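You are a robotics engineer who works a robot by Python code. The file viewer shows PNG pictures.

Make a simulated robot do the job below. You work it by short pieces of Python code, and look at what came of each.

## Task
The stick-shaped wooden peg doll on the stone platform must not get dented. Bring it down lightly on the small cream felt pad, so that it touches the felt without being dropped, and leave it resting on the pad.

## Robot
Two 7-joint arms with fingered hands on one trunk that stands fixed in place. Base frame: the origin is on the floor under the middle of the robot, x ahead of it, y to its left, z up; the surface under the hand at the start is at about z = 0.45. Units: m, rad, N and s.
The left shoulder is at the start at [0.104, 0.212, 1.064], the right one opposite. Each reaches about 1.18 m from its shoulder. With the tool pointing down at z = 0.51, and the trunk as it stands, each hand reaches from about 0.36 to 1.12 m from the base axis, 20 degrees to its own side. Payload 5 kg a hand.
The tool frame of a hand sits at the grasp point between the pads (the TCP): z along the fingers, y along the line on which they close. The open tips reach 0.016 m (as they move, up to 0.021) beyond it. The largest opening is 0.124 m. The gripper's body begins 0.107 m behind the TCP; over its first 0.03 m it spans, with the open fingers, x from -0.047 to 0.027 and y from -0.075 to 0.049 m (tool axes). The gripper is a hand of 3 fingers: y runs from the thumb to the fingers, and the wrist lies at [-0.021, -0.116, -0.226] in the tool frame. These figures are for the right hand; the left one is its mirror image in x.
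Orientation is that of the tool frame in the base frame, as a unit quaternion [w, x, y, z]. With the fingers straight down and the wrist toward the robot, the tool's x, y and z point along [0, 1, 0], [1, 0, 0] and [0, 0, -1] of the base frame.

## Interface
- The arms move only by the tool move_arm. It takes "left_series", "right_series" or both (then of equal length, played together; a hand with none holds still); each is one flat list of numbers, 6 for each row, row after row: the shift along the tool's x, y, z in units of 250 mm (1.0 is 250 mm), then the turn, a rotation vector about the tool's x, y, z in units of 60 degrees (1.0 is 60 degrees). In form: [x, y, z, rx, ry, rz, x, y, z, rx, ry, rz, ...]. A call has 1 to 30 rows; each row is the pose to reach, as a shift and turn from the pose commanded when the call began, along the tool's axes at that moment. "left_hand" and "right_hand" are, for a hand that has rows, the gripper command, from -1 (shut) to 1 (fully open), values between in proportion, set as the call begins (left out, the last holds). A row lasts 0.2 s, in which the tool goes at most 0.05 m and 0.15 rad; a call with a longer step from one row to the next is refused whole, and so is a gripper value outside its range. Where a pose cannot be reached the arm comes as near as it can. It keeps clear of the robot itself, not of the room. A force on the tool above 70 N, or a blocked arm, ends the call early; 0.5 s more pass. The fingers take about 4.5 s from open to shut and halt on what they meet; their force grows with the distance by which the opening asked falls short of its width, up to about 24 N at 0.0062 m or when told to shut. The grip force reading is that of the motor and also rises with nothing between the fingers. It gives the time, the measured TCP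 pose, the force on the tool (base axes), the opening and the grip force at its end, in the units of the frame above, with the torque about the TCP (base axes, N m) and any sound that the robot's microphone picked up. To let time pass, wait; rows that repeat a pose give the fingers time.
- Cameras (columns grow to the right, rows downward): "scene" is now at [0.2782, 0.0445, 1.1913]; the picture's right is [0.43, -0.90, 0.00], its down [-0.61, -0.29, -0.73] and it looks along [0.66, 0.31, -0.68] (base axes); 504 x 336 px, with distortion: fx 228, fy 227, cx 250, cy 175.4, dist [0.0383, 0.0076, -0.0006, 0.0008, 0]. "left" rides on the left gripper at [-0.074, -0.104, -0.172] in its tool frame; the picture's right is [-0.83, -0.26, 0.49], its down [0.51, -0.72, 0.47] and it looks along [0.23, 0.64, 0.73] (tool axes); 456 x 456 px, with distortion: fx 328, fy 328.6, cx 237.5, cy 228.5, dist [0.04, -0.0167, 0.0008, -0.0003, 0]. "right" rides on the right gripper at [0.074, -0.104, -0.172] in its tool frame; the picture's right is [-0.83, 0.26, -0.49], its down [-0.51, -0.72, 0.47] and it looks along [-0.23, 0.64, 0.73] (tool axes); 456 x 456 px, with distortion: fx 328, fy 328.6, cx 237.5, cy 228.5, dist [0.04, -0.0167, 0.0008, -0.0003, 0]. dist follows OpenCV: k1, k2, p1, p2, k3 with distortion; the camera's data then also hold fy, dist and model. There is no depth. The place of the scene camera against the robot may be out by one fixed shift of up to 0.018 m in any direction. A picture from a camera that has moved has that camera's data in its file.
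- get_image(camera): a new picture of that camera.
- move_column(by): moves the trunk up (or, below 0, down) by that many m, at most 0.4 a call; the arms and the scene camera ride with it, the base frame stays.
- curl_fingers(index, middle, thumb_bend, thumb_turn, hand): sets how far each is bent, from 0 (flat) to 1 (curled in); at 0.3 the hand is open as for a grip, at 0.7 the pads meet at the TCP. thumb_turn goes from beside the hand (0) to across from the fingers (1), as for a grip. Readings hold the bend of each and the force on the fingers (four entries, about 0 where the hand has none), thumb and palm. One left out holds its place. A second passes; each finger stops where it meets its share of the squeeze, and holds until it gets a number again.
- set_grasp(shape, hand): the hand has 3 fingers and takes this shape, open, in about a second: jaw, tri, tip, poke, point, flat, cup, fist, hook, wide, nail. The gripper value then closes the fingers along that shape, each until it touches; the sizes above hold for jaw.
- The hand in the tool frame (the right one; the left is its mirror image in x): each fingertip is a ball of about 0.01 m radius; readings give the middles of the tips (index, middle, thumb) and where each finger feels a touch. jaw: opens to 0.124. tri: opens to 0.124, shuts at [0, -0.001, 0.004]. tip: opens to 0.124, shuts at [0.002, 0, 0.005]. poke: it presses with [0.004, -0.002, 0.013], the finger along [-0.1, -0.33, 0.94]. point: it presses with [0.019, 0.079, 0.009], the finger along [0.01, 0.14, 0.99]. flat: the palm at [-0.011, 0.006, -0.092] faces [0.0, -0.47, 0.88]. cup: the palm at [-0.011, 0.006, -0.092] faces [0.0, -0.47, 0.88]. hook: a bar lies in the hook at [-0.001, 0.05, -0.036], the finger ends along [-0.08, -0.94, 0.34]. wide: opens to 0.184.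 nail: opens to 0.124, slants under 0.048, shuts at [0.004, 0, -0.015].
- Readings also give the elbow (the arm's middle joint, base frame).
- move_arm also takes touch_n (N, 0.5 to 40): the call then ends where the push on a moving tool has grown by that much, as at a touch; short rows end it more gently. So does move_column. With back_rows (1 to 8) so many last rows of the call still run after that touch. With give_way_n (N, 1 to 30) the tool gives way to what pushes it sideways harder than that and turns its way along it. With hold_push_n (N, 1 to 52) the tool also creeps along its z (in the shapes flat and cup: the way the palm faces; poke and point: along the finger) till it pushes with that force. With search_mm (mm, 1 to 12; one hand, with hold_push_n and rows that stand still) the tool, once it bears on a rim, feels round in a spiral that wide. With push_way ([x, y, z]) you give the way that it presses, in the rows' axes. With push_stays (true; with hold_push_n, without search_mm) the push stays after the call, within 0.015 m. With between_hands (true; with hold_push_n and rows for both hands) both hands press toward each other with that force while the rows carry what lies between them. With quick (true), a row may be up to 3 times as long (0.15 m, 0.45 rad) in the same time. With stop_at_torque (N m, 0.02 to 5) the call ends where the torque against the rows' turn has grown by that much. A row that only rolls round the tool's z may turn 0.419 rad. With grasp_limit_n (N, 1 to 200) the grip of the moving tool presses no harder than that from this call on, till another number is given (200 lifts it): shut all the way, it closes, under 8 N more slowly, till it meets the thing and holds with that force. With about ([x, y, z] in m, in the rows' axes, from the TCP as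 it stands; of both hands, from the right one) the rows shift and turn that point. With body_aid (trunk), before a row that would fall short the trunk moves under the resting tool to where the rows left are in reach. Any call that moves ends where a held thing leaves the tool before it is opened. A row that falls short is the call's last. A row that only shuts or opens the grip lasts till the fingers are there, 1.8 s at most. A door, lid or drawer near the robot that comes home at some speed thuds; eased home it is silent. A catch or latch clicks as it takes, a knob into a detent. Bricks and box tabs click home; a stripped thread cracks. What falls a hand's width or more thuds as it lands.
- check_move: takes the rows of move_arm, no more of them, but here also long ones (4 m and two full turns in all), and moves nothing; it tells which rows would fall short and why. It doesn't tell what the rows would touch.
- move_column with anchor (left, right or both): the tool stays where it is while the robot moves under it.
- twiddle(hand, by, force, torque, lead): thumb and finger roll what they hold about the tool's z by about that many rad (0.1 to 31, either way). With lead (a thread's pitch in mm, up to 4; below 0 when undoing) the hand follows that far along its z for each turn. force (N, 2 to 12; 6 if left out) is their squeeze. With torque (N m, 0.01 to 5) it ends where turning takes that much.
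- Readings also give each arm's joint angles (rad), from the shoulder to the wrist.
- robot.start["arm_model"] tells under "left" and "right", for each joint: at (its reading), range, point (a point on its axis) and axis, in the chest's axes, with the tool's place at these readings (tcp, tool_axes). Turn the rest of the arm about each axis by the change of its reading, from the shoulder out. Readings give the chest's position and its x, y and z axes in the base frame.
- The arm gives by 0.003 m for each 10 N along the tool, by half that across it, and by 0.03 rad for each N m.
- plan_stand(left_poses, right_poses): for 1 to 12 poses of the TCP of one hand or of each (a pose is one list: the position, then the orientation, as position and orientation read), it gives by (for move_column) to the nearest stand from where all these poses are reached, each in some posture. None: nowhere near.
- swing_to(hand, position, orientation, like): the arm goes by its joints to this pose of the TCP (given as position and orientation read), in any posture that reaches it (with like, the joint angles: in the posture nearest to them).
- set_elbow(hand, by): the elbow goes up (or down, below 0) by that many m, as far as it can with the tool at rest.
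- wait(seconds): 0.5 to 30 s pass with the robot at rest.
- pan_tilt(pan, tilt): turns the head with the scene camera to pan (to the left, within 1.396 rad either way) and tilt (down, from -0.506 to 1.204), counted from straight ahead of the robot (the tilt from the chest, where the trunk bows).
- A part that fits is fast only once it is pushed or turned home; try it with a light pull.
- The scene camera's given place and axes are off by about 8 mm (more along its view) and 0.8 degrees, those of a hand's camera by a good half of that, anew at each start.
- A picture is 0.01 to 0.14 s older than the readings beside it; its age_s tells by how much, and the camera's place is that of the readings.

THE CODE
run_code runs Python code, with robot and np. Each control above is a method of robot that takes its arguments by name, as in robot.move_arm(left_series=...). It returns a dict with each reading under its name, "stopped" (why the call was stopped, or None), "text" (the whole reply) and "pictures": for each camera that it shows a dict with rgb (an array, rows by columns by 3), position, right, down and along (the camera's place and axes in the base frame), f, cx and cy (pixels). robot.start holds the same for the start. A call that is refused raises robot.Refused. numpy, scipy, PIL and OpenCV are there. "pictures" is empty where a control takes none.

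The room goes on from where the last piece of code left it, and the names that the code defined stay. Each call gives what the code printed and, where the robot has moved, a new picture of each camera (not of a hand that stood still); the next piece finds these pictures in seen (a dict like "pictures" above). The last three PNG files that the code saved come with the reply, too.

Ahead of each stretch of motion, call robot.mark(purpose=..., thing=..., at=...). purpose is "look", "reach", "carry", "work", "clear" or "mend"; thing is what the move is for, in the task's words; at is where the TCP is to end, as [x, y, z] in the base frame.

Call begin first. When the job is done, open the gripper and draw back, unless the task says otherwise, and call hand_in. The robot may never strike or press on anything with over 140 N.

Request:
begin()

```text
The code runs in /workdir/runs/start0.
time_s: 0.0
left_position: [0.3854, 0.4622, 0.6823]
left_orientation: [0.0, 0.708, 0.707, -0.001]
left_force: [0.7, -0.2, -0.2]
left_wrist_torque: [-0.03, 0.03, -0.01]
left_opening: 0.1235
left_gripper_force: 0.1
left_shape: jaw
left_bend: [0.3, 0.3, 0.3, 0.97]
left_finger forces: [0.0, 0.0, 0.1, 0.1, 0.0, 0.0]
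left_fingertips: [[-0.0089, 0.0703, 0.0042], [0.0162, 0.0717, 0.0048], [-0.0001, -0.0725, 0.0019]]
left_joint angles: [-0.347, 0.737, 0.824, 2.51, 0.911, -1.087, 0.251]
left_elbow: [-0.1649, 0.5543, 0.8618]
right_position: [0.8262, 0.1006, 0.7381]
right_orientation: [0.0, 0.707, 0.707, -0.001]
right_force: [0.2, 1.2, -0.2]
right_wrist_torque: [0.0, -0.01, -0.01]
right_opening: 0.1239
right_gripper_force: 0.0
right_shape: jaw
right_bend: [0.3, 0.3, 0.3, 0.97]
right_finger forces: [0.1, 0.1, 0.0, 0.0, 0.1, 0.0]
right_fingertips: [[0.0088, 0.0706, 0.0045], [-0.0172, 0.0722, 0.0053], [-0.0001, -0.0724, 0.0019]]
right_joint angles: [1.477, 0.098, -0.789, 1.641, 0.197, -1.698, 0.799]
right_elbow: [0.4722, -0.2328, 0.7571]
trunk travel left (down, up): [-0.252, 0.311]
chest position: [0.0883, -0.0001, 1.0759]
chest axes: [[0.7959, 0.0, -0.6055], [0.0, 1.0, 0.0], [0.6055, 0.0, 0.7959]]
head pan, tilt: [0.443, 0.747]
at 0 s; pictures: scene, right, left
```

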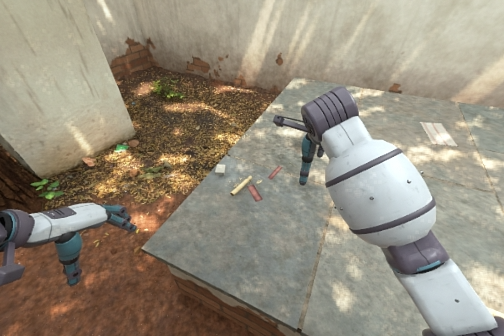

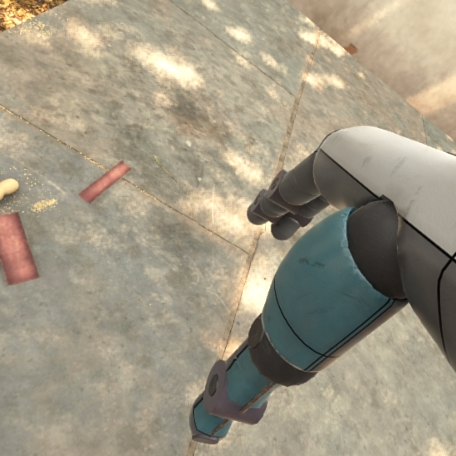

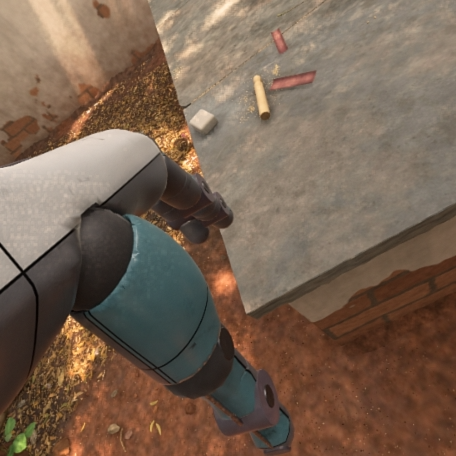

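```python
import numpy as np, cv2
from PIL import Image
S=robot.start
print(S.keys())
P=S['pictures']
for k,p in P.items():
    print(k,{a:(b if a!='rgb' else b.shape) for a,b in p.items()})
def crop(p,x0,y0,x1,y1,s,name):
    im=p['rgb'][y0:y1,x0:x1]
    im=cv2.resize(im,None,fx=s,fy=s,interpolation=cv2.INTER_CUBIC)
    Image.fromarray(im).save(name)
crop(P['scene'],200,145,300,215,10,'a.png')
crop(P['left'],175,20,325,150,7,'b.png')
print(S['arm_model'])
```

```text
dict_keys(['stopped', 'text', 'time_s', 'left_position', 'left_orientation', 'left_force', 'left_wrist_torque', 'left_opening', 'left_gripper_force', 'left_shape', 'left_bend', 'left_finger forces', 'left_fingertips', 'left_joint angles', 'left_elbow', 'right_position', 'right_orientation', 'right_force', 'right_wrist_torque', 'right_opening', 'right_gripper_force', 'right_shape', 'right_bend', 'right_finger forces', 'right_fingertips', 'right_joint angles', 'right_elbow', 'trunk travel left (down, up)', 'chest position', 'chest axes', 'head pan, tilt', 'pictures', 'arm_model'])
scene {'position': array([0.2782, 0.0445, 1.1913]), 'right': array([ 0.4289, -0.9033,  0.    ]), 'down': array([-0.6143, -0.2917, -0.7332]), 'along': array([ 0.6623,  0.3145, -0.68  ]), 'f': 228.0, 'cx': 250.0, 'cy': 175.4, 'fy': 227.0, 'dist': array([ 0.0383,  0.0076, -0.0006,  0.0008,  0.    ]), 'model': 'radial', 'age_s': 0.109, 'rgb': (336, 504, 3)}
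right {'position': array([0.7223, 0.1736, 0.9086]), 'right': array([ 0.2609, -0.8308,  0.4916]), 'down': array([-0.7222, -0.5059, -0.4717]), 'along': array([ 0.6406, -0.232 , -0.732 ]), 'f': 328.0, 'cx': 237.5, 'cy': 228.5, 'fy': 328.6, 'dist': array([ 0.04  , -0.0167,  0.0008, -0.0003,  0.    ]), 'model': 'radial', 'age_s': 0.125, 'rgb': (456, 456, 3)}
left {'position': array([0.2813, 0.3902, 0.852 ]), 'right': array([-0.2635, -0.8306, -0.4907]), 'down': array([-0.7207,  0.5077, -0.4721]), 'along': array([ 0.6412,  0.2292, -0.7323]), 'f': 328.0, 'cx': 237.5, 'cy': 228.5, 'fy': 328.6, 'dist': array([ 0.04  , -0.0167,  0.0008, -0.0003,  0.    ]), 'model': 'radial', 'age_s': 0.116, 'rgb': (456, 456, 3)}
{'left': {'at': [-0.34802, 0.73653, 0.82327, 2.50996, 0.91141, -1.08647, 0.2515], 'range': [[-1.15192, 2.96706], [-0.40143, 2.56563], [-2.56563, 2.56563], [0.03491, 2.51327], [-2.86234, 2.86234], [-2.00713, 2.00713], [-3.00197, 3.00197]], 'point': [[0.02, 0.128, 0.0], [0.02, 0.2117, 0.0], [-0.0163, 0.3081, -0.0999], [-0.0719, 0.5526, -0.3249], [0.0423, 0.5513, -0.2342], [0.2466, 0.4848, -0.0245], [0.2996, 0.4847, -0.0394]], 'axis': [[0.0, -1.0, 0.0], [0.94, 0.0, -0.3411], [0.2527, -0.6717, 0.6964], [0.5336, -0.5037, -0.6794], [-0.6805, 0.2213, -0.6986], [-0.0701, -0.9686, -0.2386], [-0.9624, 0.0027, 0.2718]], 'slides': [False, False, False, False, False, False, False], 'tcp': [0.4752, 0.4628, -0.1339], 'tool_axes': [[0.0025, 1.0, -0.0009], [0.7962, -0.0014, 0.605], [0.605, -0.0023, -0.7962]]}, 'right': {'at': [1.47585, 0.09704, -0.78819, 1.64113, 0.19652, -1.69873, 0.79919], 'range': [[-1.15192, 2.96706], [-0.40143, 2.56563], [-2.56563, 2.56563], [0.03491, 2.51327], [-2.86234, 2.86234], [-2.00713, 2.00713], [-3.00197, 3.00197]], 'point': [[0.02, -0.1279, 0.0], [0.02, -0.2117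, 0.0], [0.1622, -0.2256, -0.0135], [0.4989, -0.2327, -0.0202], [0.5439, -0.1339, 0.0771], [0.5635, 0.0795, 0.2874], [0.6165, 0.0795, 0.2725]], 'axis': [[0.0, -1.0, 0.0], [-0.0949, 0.0, -0.9955], [0.9908, -0.0968, -0.0944], [-0.0007, -0.7018, 0.7124], [0.0653, 0.7108, 0.7003], [0.1942, -0.6975, 0.6898], [0.9624, -0.0006, -0.2715]], 'slides': [False, False, False, False, False, False, False], 'tcp': [0.7922, 0.1007, 0.178], 'tool_axes': [[0.0006, 1.0, 0.0001], [0.796, -0.0006, 0.6053], [0.6053, -0.0003, -0.796]]}}
at 0 s; pictures: a.png, b.png
```

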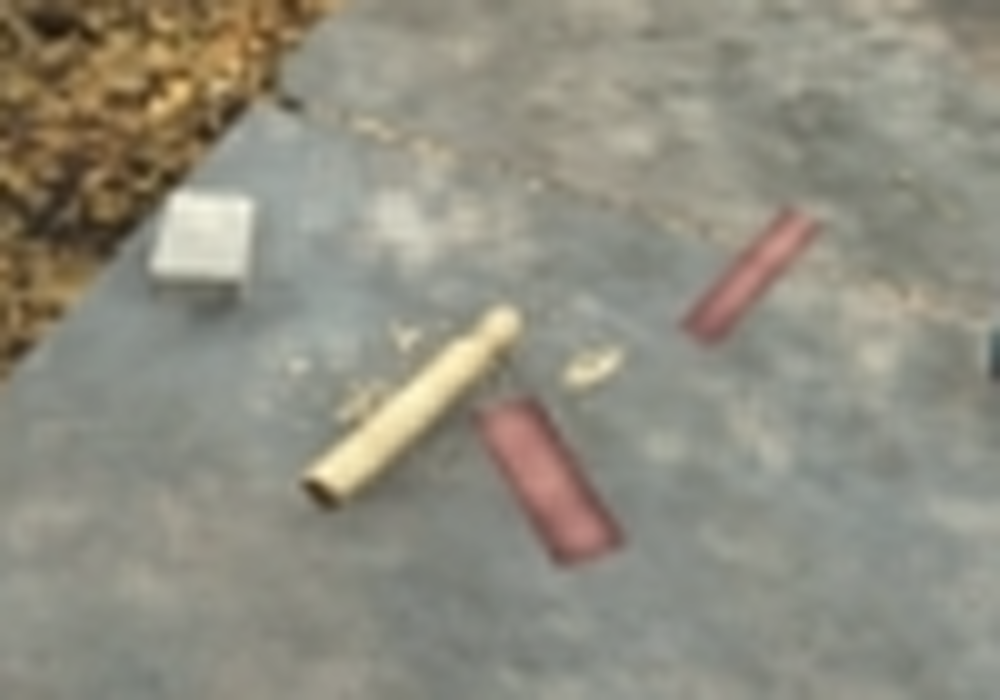

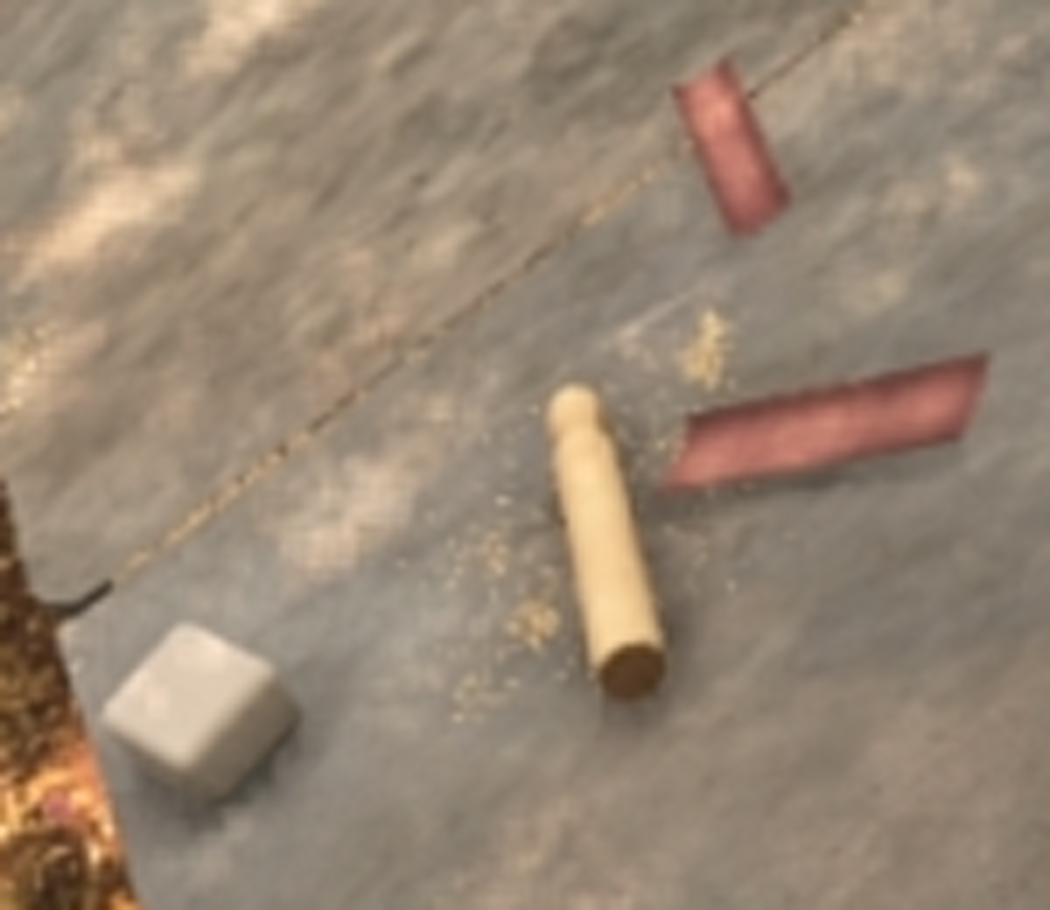

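```python
def ray(p,u,v):
    K=np.array([[p['f'],0,p['cx']],[0,p['fy'],p['cy']],[0,0,1]])
    x,y=cv2.undistortPoints(np.array([[[u,v]]],float),K,np.array(p['dist'])).ravel()
    d=x*p['right']+y*p['down']+p['along']
    return np.array(p['position']),d/np.linalg.norm(d)
def onz(p,u,v,z):
    o,d=ray(p,u,v); return o+d*(z-o[2])/d[2]
def tri(rs):
    A=np.zeros((3,3));b=np.zeros(3)
    for o,d in rs:
        M=np.eye(3)-np.outer(d,d);A+=M;b+=M@o
    x=np.linalg.solve(A,b)
    return x,[np.linalg.norm(np.cross(x-o,d)) for o,d in rs]
def proj(p,X):
    X=np.atleast_2d(X)-p['position']
    C=np.stack([X@p['right'],X@p['down'],X@p['along']],1)
    K=np.array([[p['f'],0,p['cx']],[0,p['fy'],p['cy']],[0,0,1]])
    return cv2.projectPoints(C,np.zeros(3),np.zeros(3),K,np.array(p['dist']))[0].reshape(-1,2)
np.set_printoptions(precision=4,suppress=True)
sa=lambda x,y:(200+(x+.5)/10-.5,145+(y+.5)/10-.5)
lb=lambda x,y:(175+(x+.5)/7-.5,20+(y+.5)/7-.5)
pairs={'foot':((320,493),(632,670)),'head':((502,325),(574,408)),'padtop':((203,235),(190,692)),
't1a':((625,543),(990,353)),'t1b':((560,570),(962,437)),'t1c':((533,397),(692,415)),'t1d':((472,413),(660,492)),
't2a':((790,205),(672,88)),'t2b':((822,226),(728,60)),'t2c':((712,348),(792,203)),'t2d':((680,325),(738,240))}
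for k,(a,b) in pairs.items():
    print(k,tri([ray(P['scene'],*sa(*a)),ray(P['left'],*lb(*b))]),onz(P['scene'],*sa(*a),.45),onz(P['left'],*lb(*b),.45))
crop(P['right'],0,140,150,300,6,'a.png')
crop(P['scene'],380,90,504,190,8,'b.png')
crop(P['scene'],0,0,504,336,3,'c.png')
```

```text
foot (array([0.8264, 0.3871, 0.4772]), [np.float64(0.009645149748931037), np.float64(0.009645149748931048)]) [0.8572 0.4092 0.45  ] [0.8515 0.3809 0.45  ]
head (array([0.9515, 0.3614, 0.4781]), [np.float64(0.01012795647362229), np.float64(0.01012795647362218)]) [0.9893 0.3835 0.45  ] [0.9843 0.3533 0.45  ]
padtop (array([0.9356, 0.5053, 0.4884]), [np.float64(0.012619494324309463), np.float64(0.012619494324309404)]) [0.9847 0.5453 0.45  ] [0.983  0.5058 0.45  ]
t1a (array([0.8625, 0.2638, 0.469 ]), [np.float64(0.00916061676871358), np.float64(0.009160616768713522)]) [0.8879 0.2767 0.45  ] [0.8771 0.2543 0.45  ]
t1b (array([0.8387, 0.2829, 0.4683]), [np.float64(0.00854063781749076), np.float64(0.008540637817490706)]) [0.862  0.2956 0.45  ] [0.8524 0.2744 0.45  ]
t1c (array([0.9246, 0.3339, 0.4688]), [np.float64(0.009440612396136324), np.float64(0.009440612396136288)]) [0.9516 0.3498 0.45  ] [0.9407 0.3264 0.45  ]
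t1d (array([0.9043, 0.3539, 0.4676]), [np.float64(0.010098697618803111), np.float64(0.010098697618803035)]) [0.9303 0.3706 0.45  ] [0.9169 0.3468 0.45  ]
t2a (array([1.0989, 0.2764, 0.4669]), [np.float64(0.010575620255097068), np.float64(0.010575620255097052)]) [1.1311 0.2907 0.45  ] [1.1146 0.267  0.45  ]
t2b (array([1.0917, 0.2575, 0.4662]), [np.float64(0.0103782030730983), np.float64(0.010378203073098417)]) [1.1226 0.2708 0.45  ] [1.1061 0.248  0.45  ]
t2c (array([0.9881, 0.274 , 0.4685]), [np.float64(0.009532450984192885), np.float64(0.009532450984192977)]) [1.0172 0.2877 0.45  ] [1.0056 0.2645 0.45  ]
t2d (array([0.9968, 0.2924, 0.4659]), [np.float64(0.011113713997467476), np.float64(0.011113713997467384)]) [1.0255 0.3072 0.45  ] [1.0071 0.2836 0.45  ]
at 0 s; pictures: a.png, b.png, c.png
```

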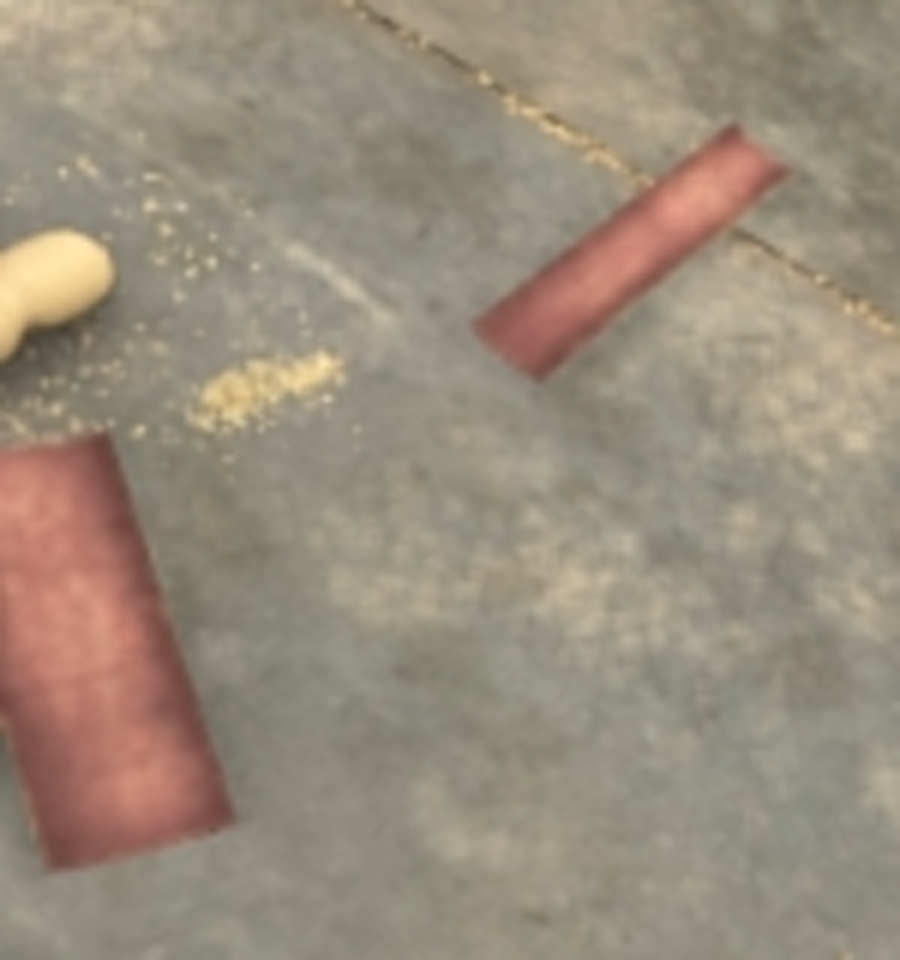

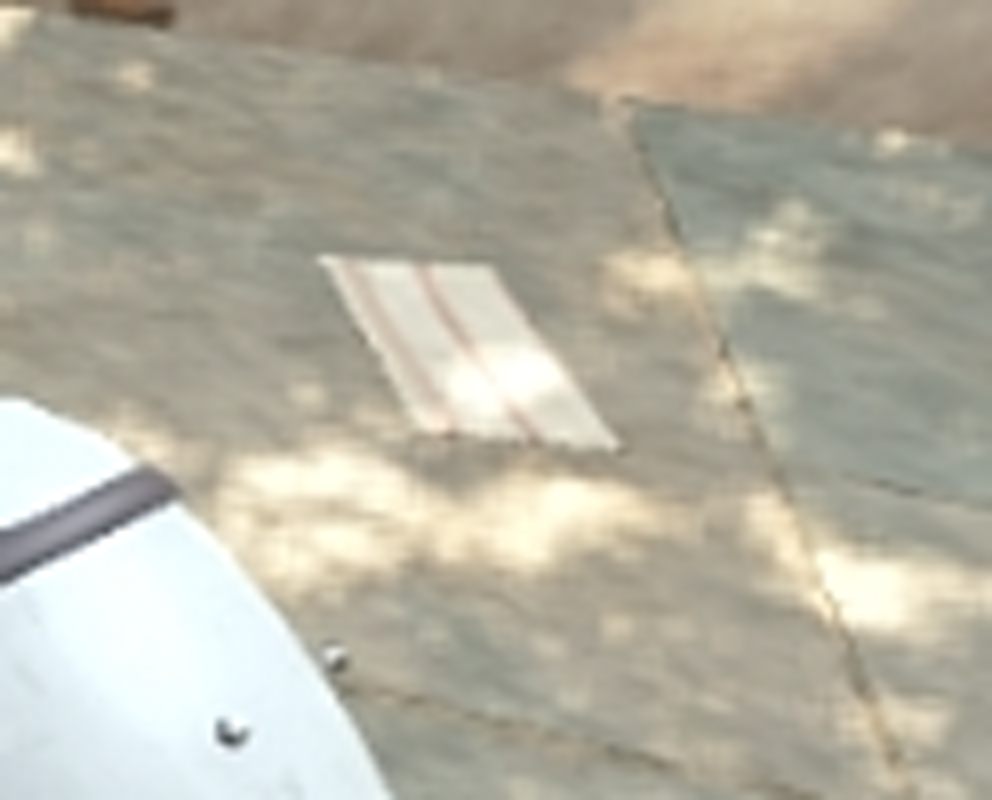

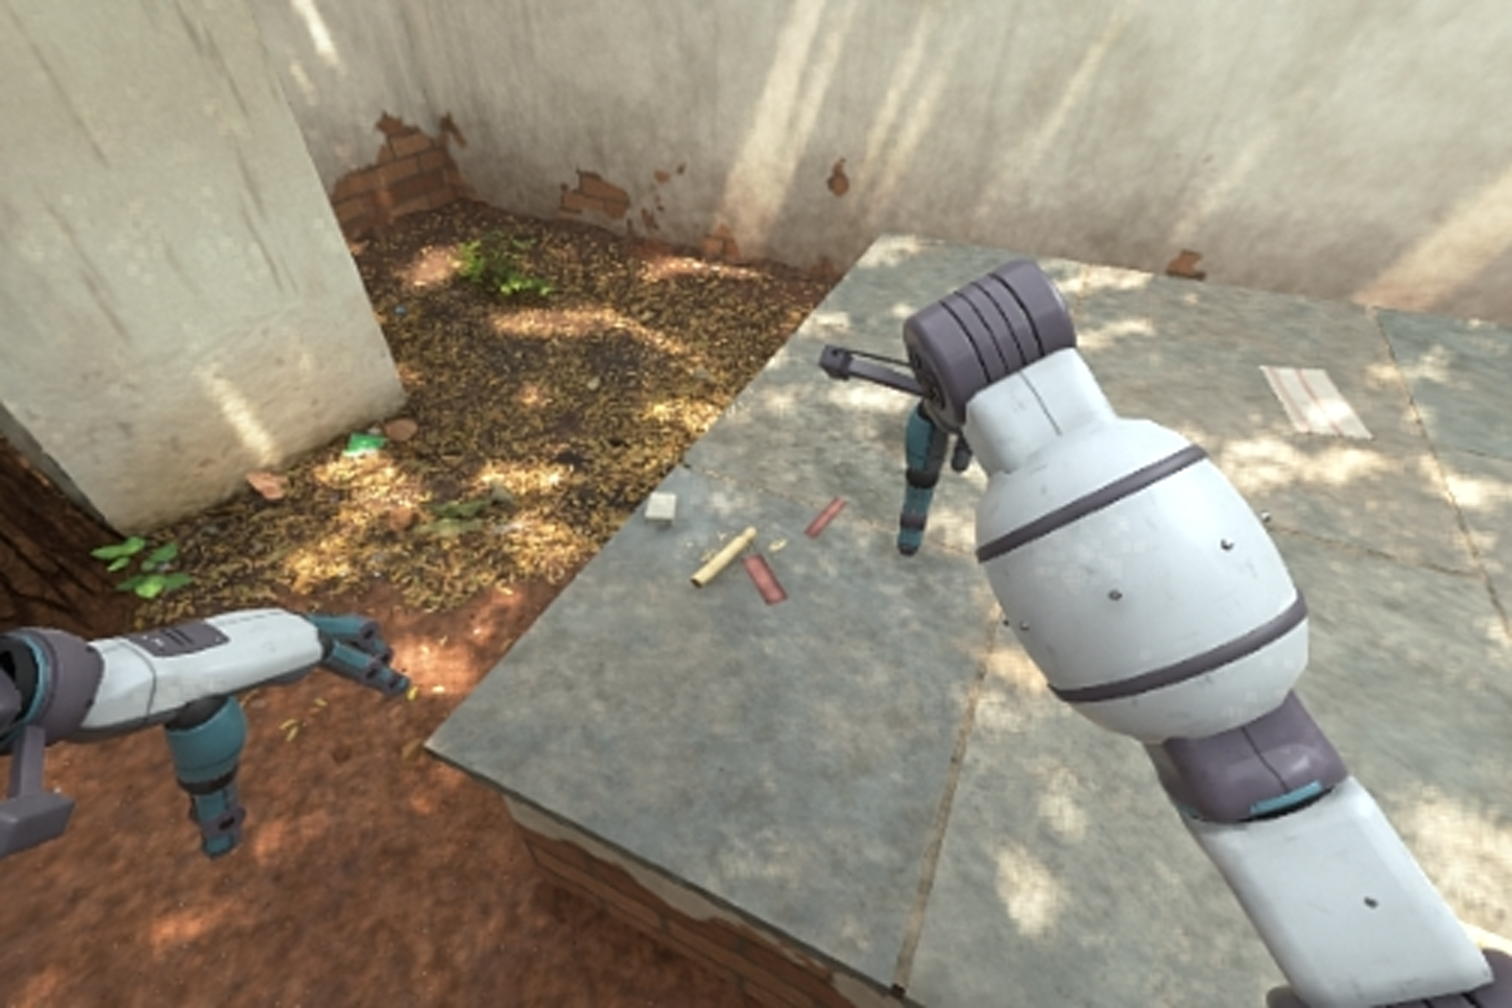

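```python
ra=lambda x,y:(0+(x+.5)/6-.5,140+(y+.5)/6-.5)
rp={'t1a':(237,822),'t1b':(48,873),'t1c':(108,432),'t2a':(736,122),'t2b':(791,171),'t2c':(538,383),'t2d':(471,326),'head':(66,276)}
for k,c in rp.items():
    a,b=pairs[k]
    print(k,tri([ray(P['right'],*ra(*c)),ray(P['left'],*lb(*b))]),onz(P['right'],*ra(*c),.45),onz(P['left'],*lb(*b),.45))
for n,c in {'f':(180,622),'r':(277,668),'n':(186,765),'l':(102,714)}.items():
    print(n,onz(P['left'],*lb(*c),.472))
print(onz(P['left'],*lb(632,670),.461),onz(P['left'],*lb(574,408),.461))
from scipy.spatial.transform import Rotation as Rot
def Rq(q): return Rot.from_quat([q[1],q[2],q[3],q[0]])
def qR(R):
    q=R.as_quat(); return [q[3],q[0],q[1],q[2]]
R0=Rot.from_matrix(np.array([[0,1,0],[1,0,0],[0,0,-1]]).T)
def Rd(yaw): return Rot.from_euler('z',yaw,degrees=True)*R0
def row(p0,Ra,p,Rb):
    return list(Ra.inv().apply(np.array(p)-p0)/.25)+list((Ra.inv()*Rb).as_rotvec()/np.radians(60))
for h in ['left','right']:
    p0=np.array(S[h+'_position']);Ra=Rq(S[h+'_orientation'])
    for yaw in [-102,78]:
        rows=row(p0,Ra,[.89,.37,.6],Rd(yaw))+row(p0,Ra,[.89,.37,.465],Rd(yaw))+row(p0,Ra,[.95,.5,.53],Rd(yaw))+row(p0,Ra,[.95,.5,.485],Rd(yaw))
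        print(h,yaw,robot.check_move(**{h+'_series':rows})['text'])
```

```text
t1a (array([0.8829, 0.2536, 0.4465]), [np.float64(0.0007155232571930914), np.float64(0.0007155232571930898)]) [0.882  0.2537 0.45  ] [0.8771 0.2543 0.45  ]
t1b (array([0.8574, 0.2747, 0.4473]), [np.float64(0.0013744890648569722), np.float64(0.0013744890648567938)]) [0.8573 0.2753 0.45  ] [0.8524 0.2744 0.45  ]
t1c (array([0.9481, 0.3263, 0.446 ]), [np.float64(0.0008006758811791783), np.float64(0.0008006758811790717)]) [0.9466 0.3258 0.45  ] [0.9407 0.3264 0.45  ]
t2a (array([1.1228, 0.2665, 0.4465]), [np.float64(0.0007574776006046555), np.float64(0.0007574776006046171)]) [1.1204 0.2665 0.45  ] [1.1146 0.267  0.45  ]
t2b (array([1.1197, 0.2466, 0.444 ]), [np.float64(0.0010423134560933855), np.float64(0.0010423134560932671)]) [1.1153 0.2466 0.45  ] [1.1061 0.248  0.45  ]
t2c (array([1.0142, 0.2635, 0.4455]), [np.float64(0.0005305836084146256), np.float64(0.0005305836084147449)]) [1.0117 0.2631 0.45  ] [1.0056 0.2645 0.45  ]
t2d (array([1.0191, 0.2835, 0.4445]), [np.float64(0.0018318750887103617), np.float64(0.0018318750887102056)]) [1.0168 0.2839 0.45  ] [1.0071 0.2836 0.45  ]
head (array([0.9726, 0.3535, 0.4563]), [np.float64(0.0005092753745556819), np.float64(0.0005092753745556266)]) [0.9758 0.3555 0.45  ] [0.9843 0.3533 0.45  ]
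f [0.9831 0.4942 0.472 ]
r [0.926  0.4707 0.472 ]
n [0.9116 0.5091 0.472 ]
l [0.9655 0.5299 0.472 ]
[0.8359 0.3812 0.461 ] [0.9651 0.3543 0.461 ]
left -102 left hand would fall short: row 2, 3, 4 (row 2: the arm is stretched; short by 0.068 m and 0.0 rad; the last pose is in reach with the trunk moved by -0.25 m; with body_aid the robot looks for a place from which the rows are in reach)
left fingertips at the last pose, as now bent (base frame): [[0.926, 0.433, 0.481], [0.951, 0.428, 0.48], [0.965, 0.571, 0.483]]
left 78 every row is in reach
left fingertips at the last pose, as now bent (base frame): [[0.973, 0.568, 0.481], [0.949, 0.573, 0.48], [0.935, 0.43, 0.483]]
right -102 right hand would fall short: row 1, 2, 3, 4 (row 1: joint 2 at its end (1 is at the shoulder); short by 0.125 m and 0.716 rad; no clear posture reaches the last pose from here; with body_aid the robot looks for a place from which the rows are in reach)
right fingertips at the last pose, as now bent (base frame): [[0.945, 0.429, 0.482], [0.92, 0.433, 0.48], [0.966, 0.571, 0.484]]
right 78 right hand would fall short: row 1, 2, 3, 4 (row 1: joint 2 at its end (1 is at the shoulder); short by 0.017 m and 0.07 rad; no clear posture reaches the last pose from here; with body_aid the robot looks for a place from which the rows are in reach)
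right fingertips at the last pose, as now bent (base frame): [[0.957, 0.572, 0.482], [0.981, 0.567, 0.481], [0.936, 0.43, 0.484]]
at 0 s; pictures: scene
```

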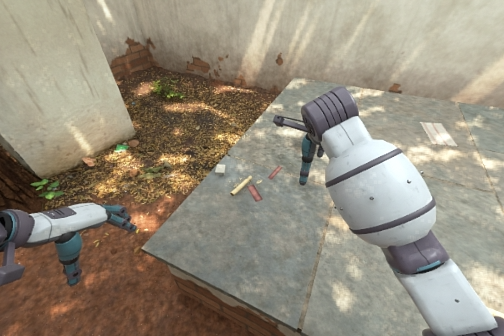

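```python
from scipy.spatial.transform import Slerp
st=S
def pose(r=None):
    r=r or st
    return np.array(r['left_position']),Rq(r['left_orientation'])
def ease(n):
    t=np.arange(1,n+1)/n
    return t*t*(3-2*t)
def line_rows(p1,R1,n,p0=None,Ra=None):
    if p0 is None: p0,Ra=pose()
    rv=(Ra.inv()*R1).as_rotvec()
    out=[]
    for s in ease(n):
        out+=row(p0,Ra,p0+(np.array(p1)-p0)*s,Ra*Rot.from_rotvec(rv*s))
    return [float(x) for x in out]
def show(r):
    for k in ['stopped','time_s','left_position','left_orientation','left_force','left_wrist_torque','left_opening','left_gripper_force','left_finger forces','left_fingertips','left_joint angles','left_elbow','right_position','right_force','chest position']:
        print(k,r.get(k))
    print([ (k,r[k]) for k in r if k not in S and k not in('pictures','text')])
pre=np.array([.900,.368,.55])
rows=line_rows(pre,Rd(78),18)
print(robot.check_move(left_series=rows)['text'])
def camat(p,R):
    c=dict(P['left']); c['position']=p+R.apply([-0.074,-0.104,-0.172])
    c['right']=R.apply([-0.83,-0.26,0.49]);c['down']=R.apply([0.51,-0.72,0.47]);c['along']=R.apply([0.23,0.64,0.73]);return c
print(proj(camat(pre,Rd(78)),np.array([[.836,.381,.458],[.98,.352,.458],[.95,.5,.47]])))
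```

```text
every row is in reach
left fingertips at the last pose, as now bent (base frame): [[0.923, 0.436, 0.546], [0.899, 0.441, 0.545], [0.885, 0.298, 0.548]]
[[222.553  365.809 ]
 [376.1848 285.7865]
 [252.9394 200.3942]]
at 0 s; pictures: scene
```

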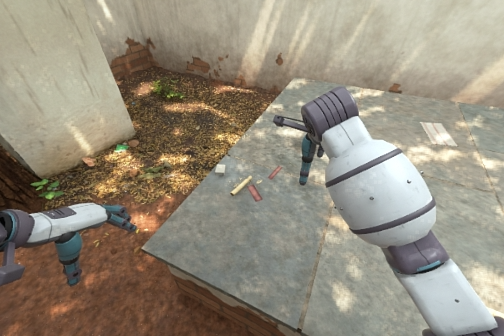

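```python
pre=np.array([.852,.372,.56])
rows=line_rows(pre,Rd(78),17)
c=robot.check_move(left_series=rows)['text'];print(c)
if c.startswith('every row'):
    robot.mark(purpose='reach',thing='wooden peg doll',at=[0.90,0.368,0.468])
    st=robot.move_arm(left_series=rows,left_hand=0.4)
    show(st)
    V1=robot.get_image(camera='left')['pictures']['left']
    crop(V1,0,0,456,456,2.5,'a.png')
```

```text
every row is in reach
left fingertips at the last pose, as now bent (base frame): [[0.875, 0.44, 0.556], [0.851, 0.445, 0.555], [0.837, 0.302, 0.558]]
stopped None
time_s 3.9
left_position [0.8514, 0.3724, 0.559]
left_orientation [-0.002, 0.106, 0.994, -0.001]
left_force [0.0, -0.1, 1.1]
left_wrist_torque [0.02, 0.02, 0.0]
left_opening 0.0875
left_gripper_force 0.0
left_finger forces [0.0, 0.0, 0.1, 0.0, 0.0, 0.1]
left_fingertips [[-0.0087, 0.0532, 0.0045], [0.0147, 0.0531, 0.0053], [-0.0003, -0.0542, 0.0043]]
left_joint angles [1.237, 0.349, -0.361, 1.368, -0.168, -1.812, 1.457]
left_elbow [0.3847, 0.3627, 0.7035]
right_position [0.8263, 0.1005, 0.738]
right_force [0.3, 0.0, 0.2]
chest position [0.0884, -0.0002, 1.0758]
[("left joints allow a turn about the tool's z of", [3.84, -1.92])]
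at 4 s; pictures: scene, left, a.png
```

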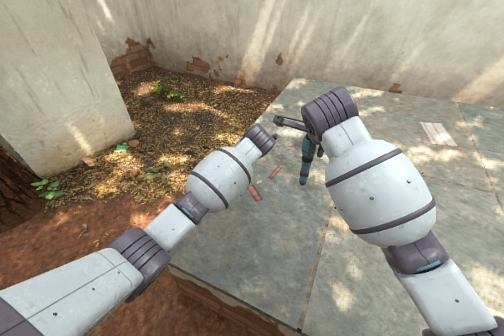

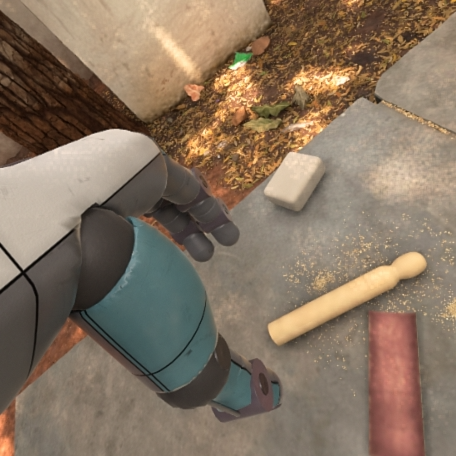

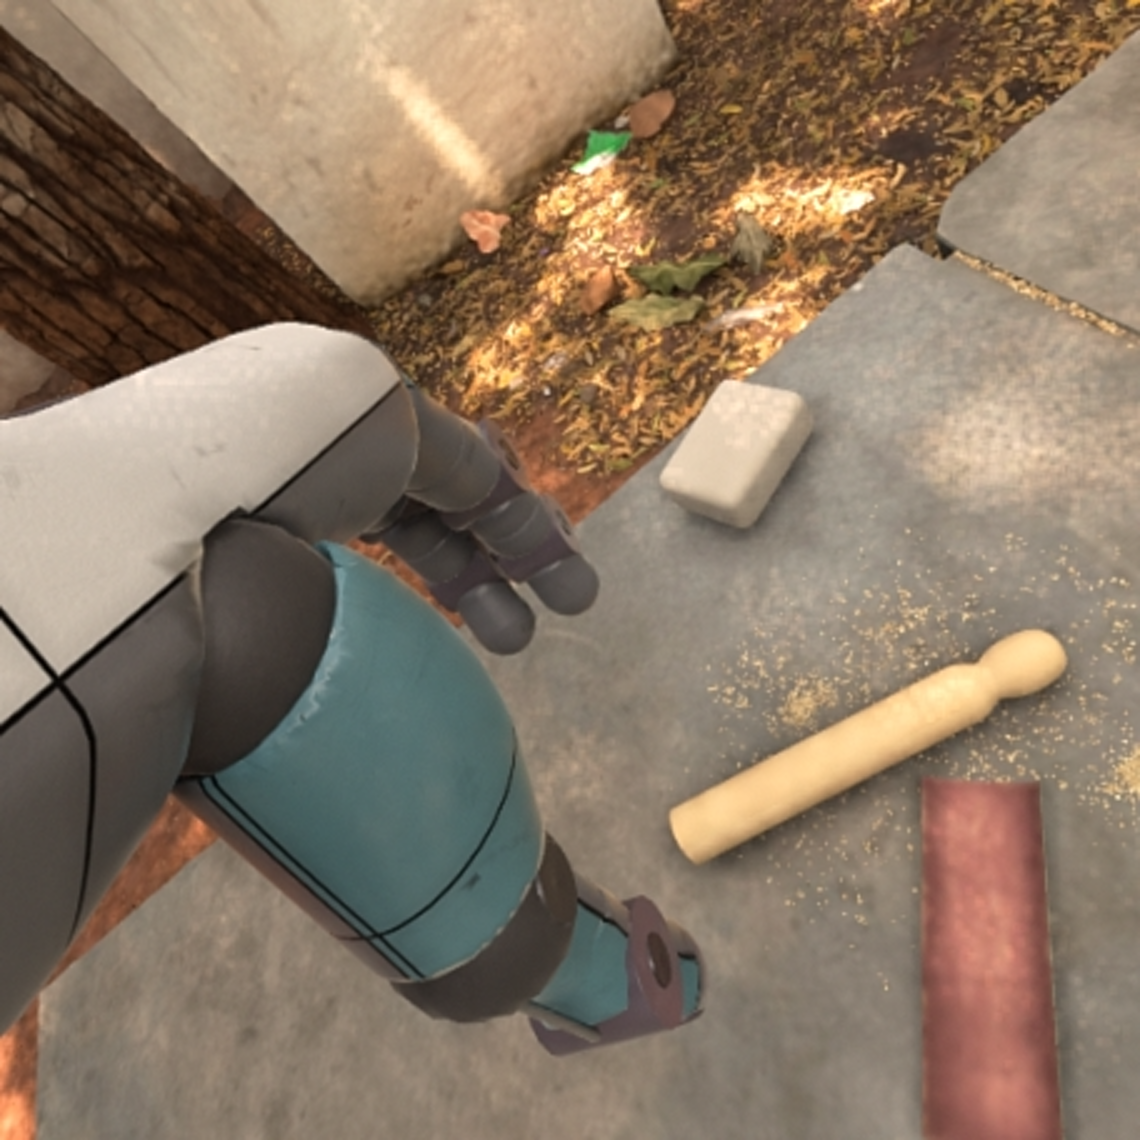

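```python
def avgpic(cam,n=4):
    ps=[robot.get_image(camera=cam)['pictures'][cam] for i in range(n)]
    q=dict(ps[0]);q['rgb']=np.mean([x['rgb'] for x in ps],0).astype(np.uint8);return q
V1=avgpic('left');st1=st
print({a:b for a,b in V1.items() if a!='rgb'})
crop(V1,255,235,440,360,7,'a.png')
crop(V1,250,140,340,225,12,'b.png')
crop(V1,170,200,260,280,12,'c.png')
```

```text
{'position': array([0.9021, 0.2552, 0.7302]), 'right': array([ 0.7544, -0.4301, -0.4957]), 'down': array([-0.6492, -0.5998, -0.4677]), 'along': array([-0.0962,  0.6747, -0.7318]), 'f': 328.0, 'cx': 237.5, 'cy': 228.5, 'fy': 328.6, 'dist': array([ 0.04  , -0.0167,  0.0008, -0.0003,  0.    ]), 'model': 'radial', 'age_s': 0.126}
at 4 s; pictures: a.png, b.png, c.png
```

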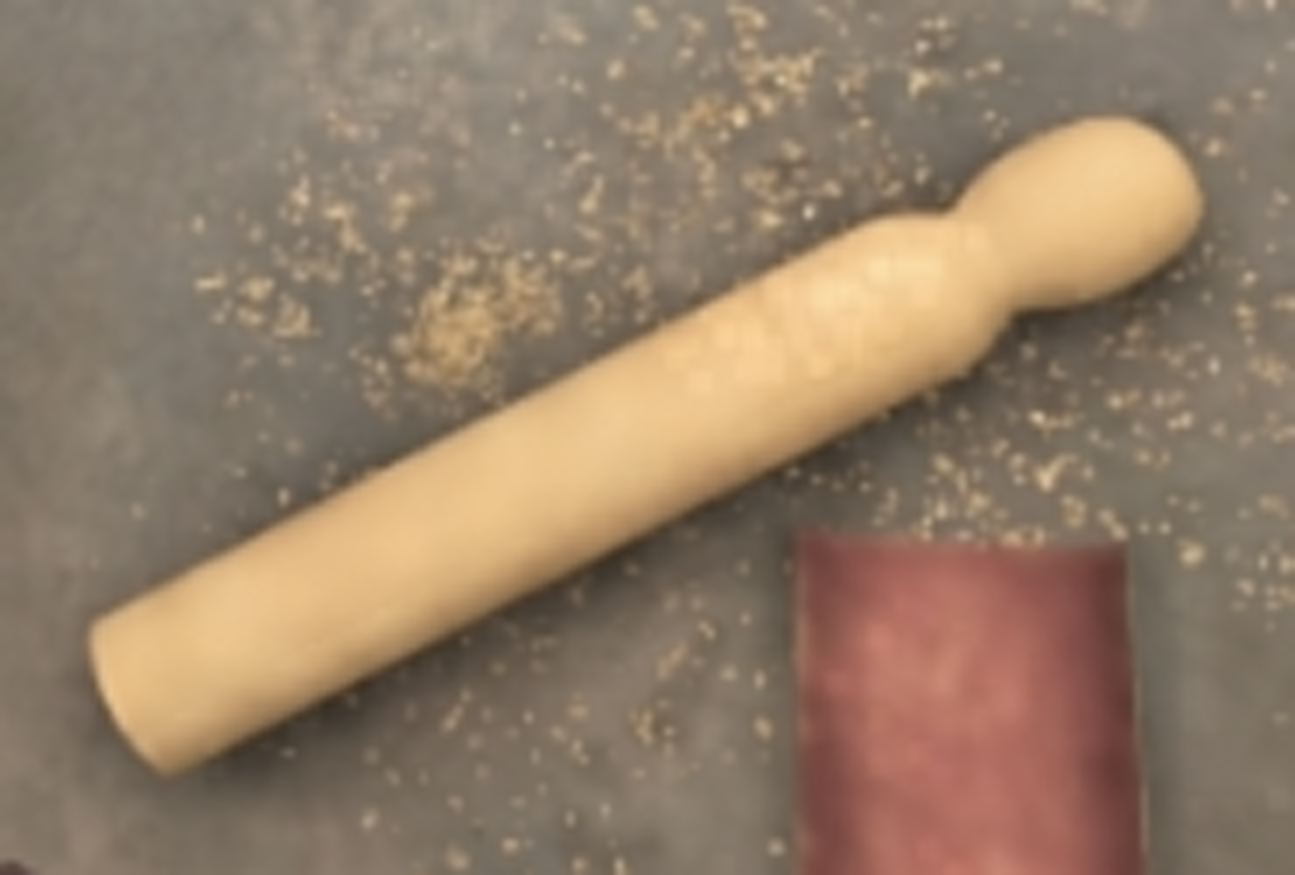

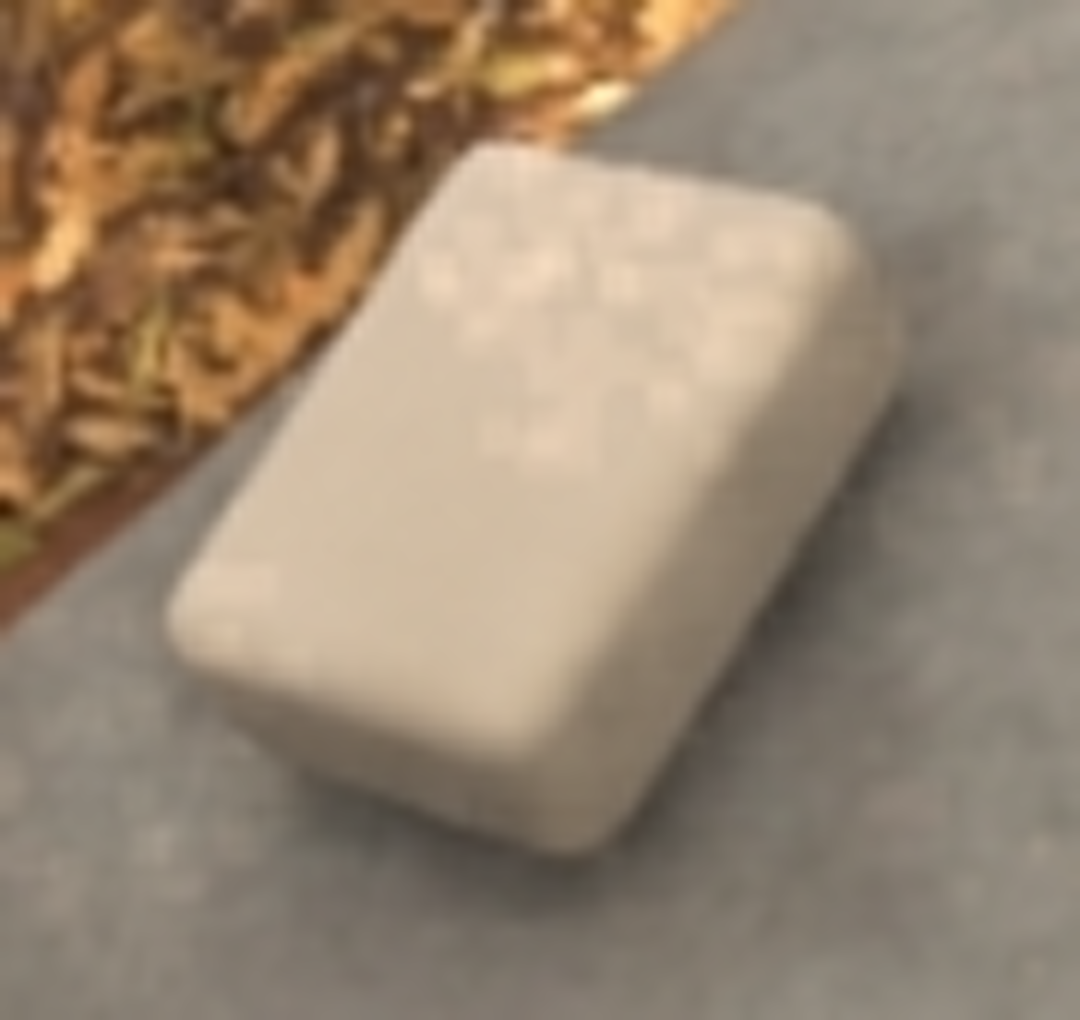

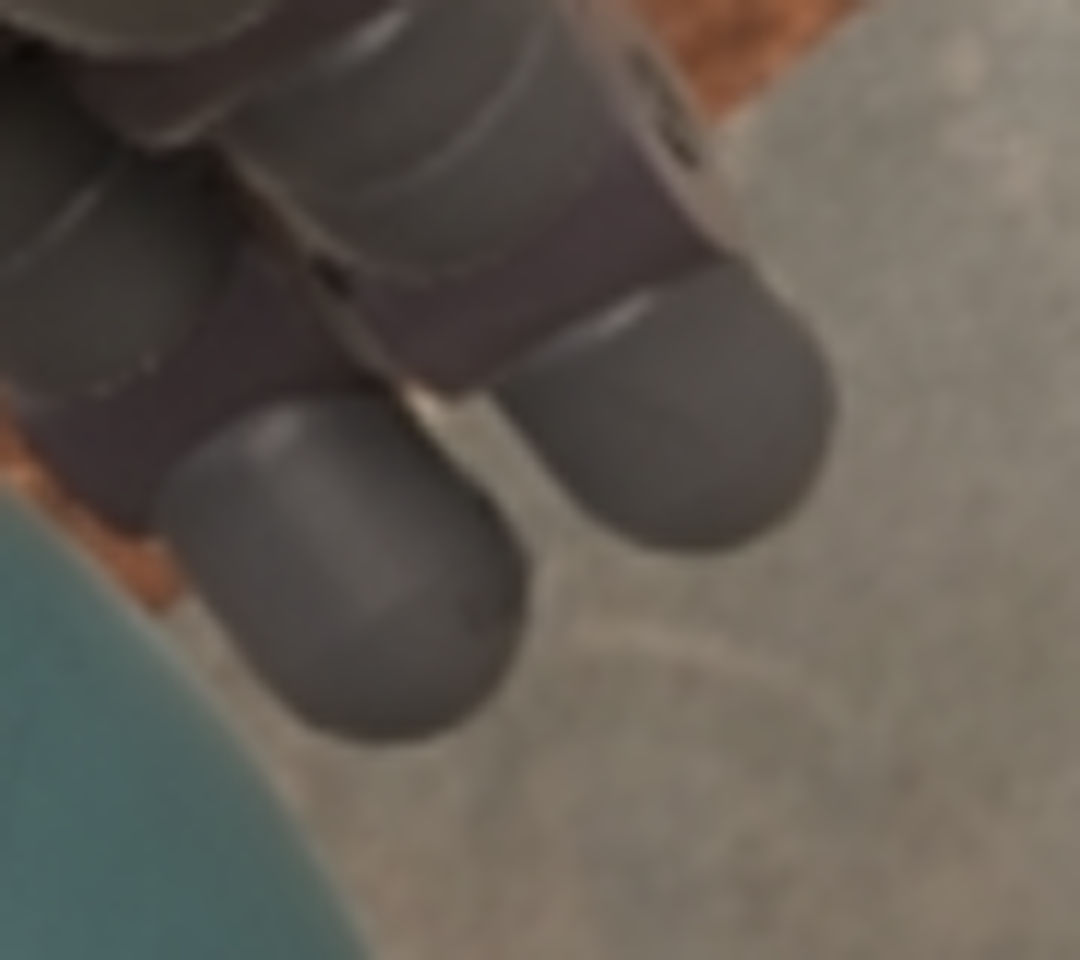

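```python
def mk(x0,y0,s): return lambda x,y:(x0+(x+.5)/s-.5,y0+(y+.5)/s-.5)
va,vb,vc=mk(255,235,7),mk(250,140,12),mk(170,200,12)
p,R=pose()
tips=p+R.apply(st['left_fingertips'])
print(proj(V1,tips),vc(692,410),vc(381,596))
for k,c in {'t1c':(1127,545),'t1d':(797,532),'foot':(133,698),'head':(1095,208)}.items():
    rs=[ray(V1,*va(*c)),ray(P['left'],*lb(*pairs[k][1]))]
    print(k,tri(rs))
    if k in rp: print('  ',tri(rs+[ray(P['right'],*ra(*rp[k]))]))
def ortho(p,z,x0=.6,x1=1.2,y0=.1,y1=.6,res=.001):
    xs=np.arange(x0,x1,res);ys=np.arange(y1,y0,-res)
    X,Y=np.meshgrid(xs,ys)
    W=np.stack([X.ravel(),Y.ravel(),np.full(X.size,z)],1)
    uv=proj(p,W).astype(np.float32)
    d=W-p['position'];cosang=(d@p['along'])/np.linalg.norm(d,axis=1)
    uv[cosang<.6]=-10
    return cv2.remap(p['rgb'],uv[:,0].reshape(X.shape),uv[:,1].reshape(X.shape),cv2.INTER_CUBIC),uv.reshape(*X.shape,2)
O=[ortho(q,.447) for q in (P['left'],V1,P['right'])]
Image.fromarray(np.hstack([o[0] for o in O])).save('a.png')
```

```text
[[226.5146 231.1729]
 [201.8778 247.2533]
 [261.105  384.8364]] (227.20833333333334, 233.70833333333334) (201.29166666666666, 249.20833333333334)
t1c (array([0.938 , 0.3274, 0.452 ]), [np.float64(0.0008034087485704095), np.float64(0.0008034087485704341)])
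   (array([0.9413, 0.3265, 0.4516]), [np.float64(0.003499656049331405), np.float64(0.0016711225088882863), np.float64(0.0044419097851667545)])
t1d (array([0.9128, 0.3483, 0.4532]), [np.float64(0.0013197894907429407), np.float64(0.0013197894907430732)])
foot (array([0.838 , 0.3812, 0.4595]), [np.float64(7.055785574552476e-06), np.float64(7.055785574576234e-06)])
head (array([0.961 , 0.3542, 0.4632]), [np.float64(0.00036488786800011974), np.float64(0.00036488786800024437)])
   (array([0.9646, 0.353 , 0.4623]), [np.float64(0.0037379536124153507), np.float64(0.0016453446132805682), np.float64(0.004833345806885725)])
at 4 s; pictures: a.png
```

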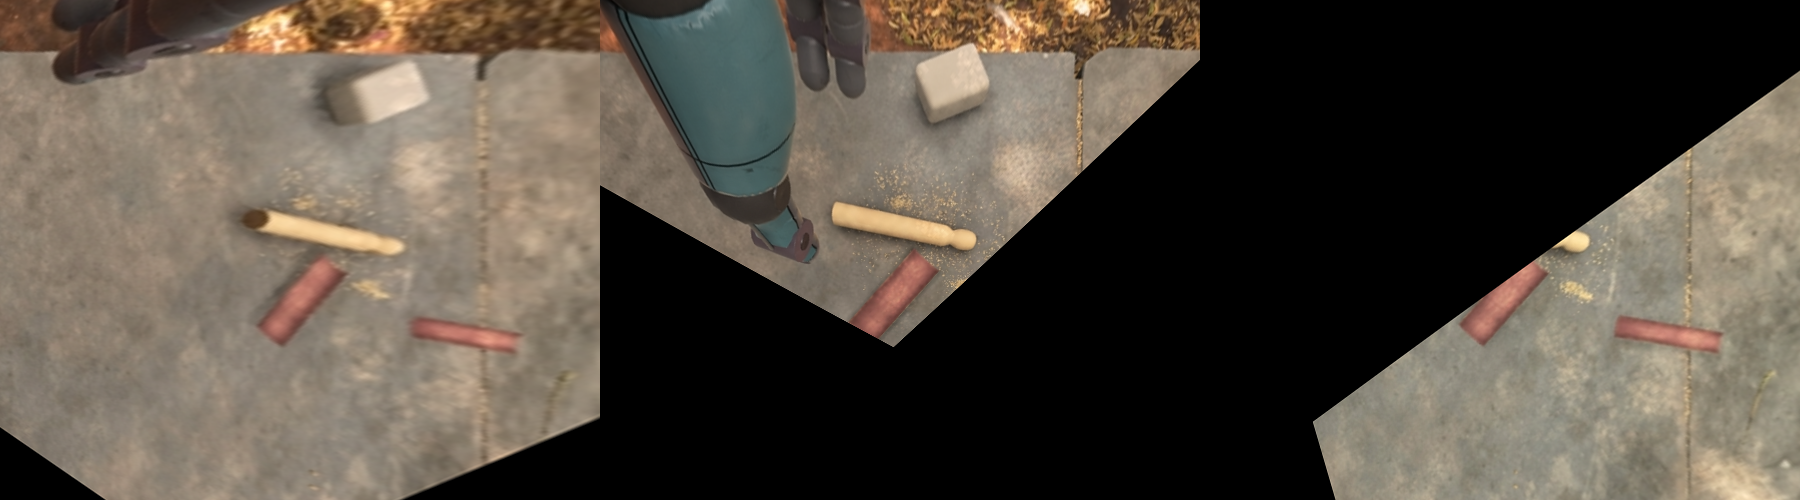

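```python
from scipy.optimize import least_squares
def gray(im):
    g=cv2.cvtColor(im,cv2.COLOR_RGB2GRAY).astype(np.float32)
    return cv2.GaussianBlur(g,(0,0),1.2)-cv2.GaussianBlur(g,(0,0),10)
def match(pa,pb,z=.45,excl=None,w=16,s=12,thr=.75,step=14):
    (A,ua),(B,ub)=ortho(pa,z),ortho(pb,z)
    ga,gb=gray(A),gray(B);out=[]
    for y in range(w+s,A.shape[0]-w-s,step):
        for x in range(w+s,A.shape[1]-w-s,step):
            if excl is not None and excl[y-w:y+w+1,x-w:x+w+1].any(): continue
            if (A[y-w-s:y+w+s,x-w-s:x+w+s].sum(2)==0).any() or (B[y-w-s:y+w+s,x-w-s:x+w+s].sum(2)==0).any(): continue
            r=cv2.matchTemplate(gb[y-w-s:y+w+s+1,x-w-s:x+w+s+1],ga[y-w:y+w+1,x-w:x+w+1],cv2.TM_CCOEFF_NORMED)
            _,m,_,(i,j)=cv2.minMaxLoc(r)
            if m<thr or i in(0,2*s) or j in (0,2*s): continue
            cx=r[j,i-1]-2*m+r[j,i+1];cy=r[j-1,i]-2*m+r[j+1,i]
            if max(cx,cy)>-.02: continue
            dx=i-s+.5*(r[j,i-1]-r[j,i+1])/cx;dy=j-s+.5*(r[j-1,i]-r[j+1,i])/cy
            b=[cv2.getRectSubPix(np.ascontiguousarray(ub[...,k]),(1,1),(float(x+dx),float(y+dy)))[0,0] for k in(0,1)]
            out.append((ua[y,x].astype(float),np.array(b,float)))
    return out
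ex=np.zeros((500,600),np.uint8);ex[:60]=1;ex[40:128,310:435]=1;cv2.line(ex,(235,215),(400,247),1,30)
M01=match(P['left'],V1,excl=ex,thr=.7);M0r=match(P['left'],P['right'],excl=ex);M1r=match(V1,P['right'],excl=ex)
print(len(M01),len(M0r),len(M1r))
def corr(p,e):
    B=np.stack([p['right'],p['down'],p['along']],1)
    q=dict(p);q['position']=p['position']+B@e[:3];B=B@Rot.from_rotvec(e[3:6]).as_matrix()
    q['right'],q['down'],q['along']=B.T;return q
tipobs=[(V1,tips[0],vc(692,410)),(V1,tips[1],vc(381,596))]
sets=[(P['left'],0,V1,0,M01),(P['left'],0,P['right'],1,M0r),(V1,0,P['right'],1,M1r)]
def res(x):
    E=[x[:6],x[6:12]];z=x[12];r=[]
    for a,i,b,j,M in sets:
        a=corr(a,E[i]);b=corr(b,E[j])
        for ua,ub in M: r+=list((onz(a,*ua,z)-onz(b,*ub,z))[:2]/.0015)
    for v,X,uv in tipobs: r+=list((proj(corr(v,E[0]),X)[0]-uv)/1.)
    for e in E: r+=list(e[:3]/.003)+list(e[3:]/.006)
    r.append((z-.45)/.004)
    return np.array(r)
x0=np.zeros(13);x0[12]=.45
sol=least_squares(res,x0,loss='soft_l1',x_scale=.003,diff_step=None)
print(sol.x,np.sqrt(np.diag(np.linalg.inv(sol.jac.T@sol.jac))),np.std(sol.fun))
EL=sol.x[:6];zs=sol.x[12]
C0,C1=corr(P['left'],EL),corr(V1,EL)
for k,c in {'t1c':(1127,545),'t1d':(797,532),'foot':(133,698),'head':(1095,208)}.items():
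    print(k,tri([ray(C1,*va(*c)),ray(C0,*lb(*pairs[k][1]))]))
```

```text
52 224 0
[ 0.0009 -0.0026  0.0002 -0.0039 -0.0037  0.0018 -0.0026  0.0008 -0.004
 -0.0046 -0.0052 -0.0026  0.4489] [0.0008 0.0007 0.0024 0.0012 0.001  0.0016 0.0023 0.0016 0.002  0.0026
 0.0034 0.0025 0.0011] 0.3768298058020963
t1c (array([0.9389, 0.3289, 0.4514]), [np.float64(0.0007604779372674998), np.float64(0.0007604779372674783)])
t1d (array([0.9135, 0.3497, 0.4528]), [np.float64(0.0013035867629307063), np.float64(0.0013035867629308264)])
foot (array([0.8384, 0.3824, 0.4596]), [np.float64(4.38374526914182e-05), np.float64(4.383745269149506e-05)])
head (array([0.9618, 0.3557, 0.4626]), [np.float64(0.0003479343045600266), np.float64(0.0003479343045601381)])
at 4 s; pictures: none, as the robot has not moved
```

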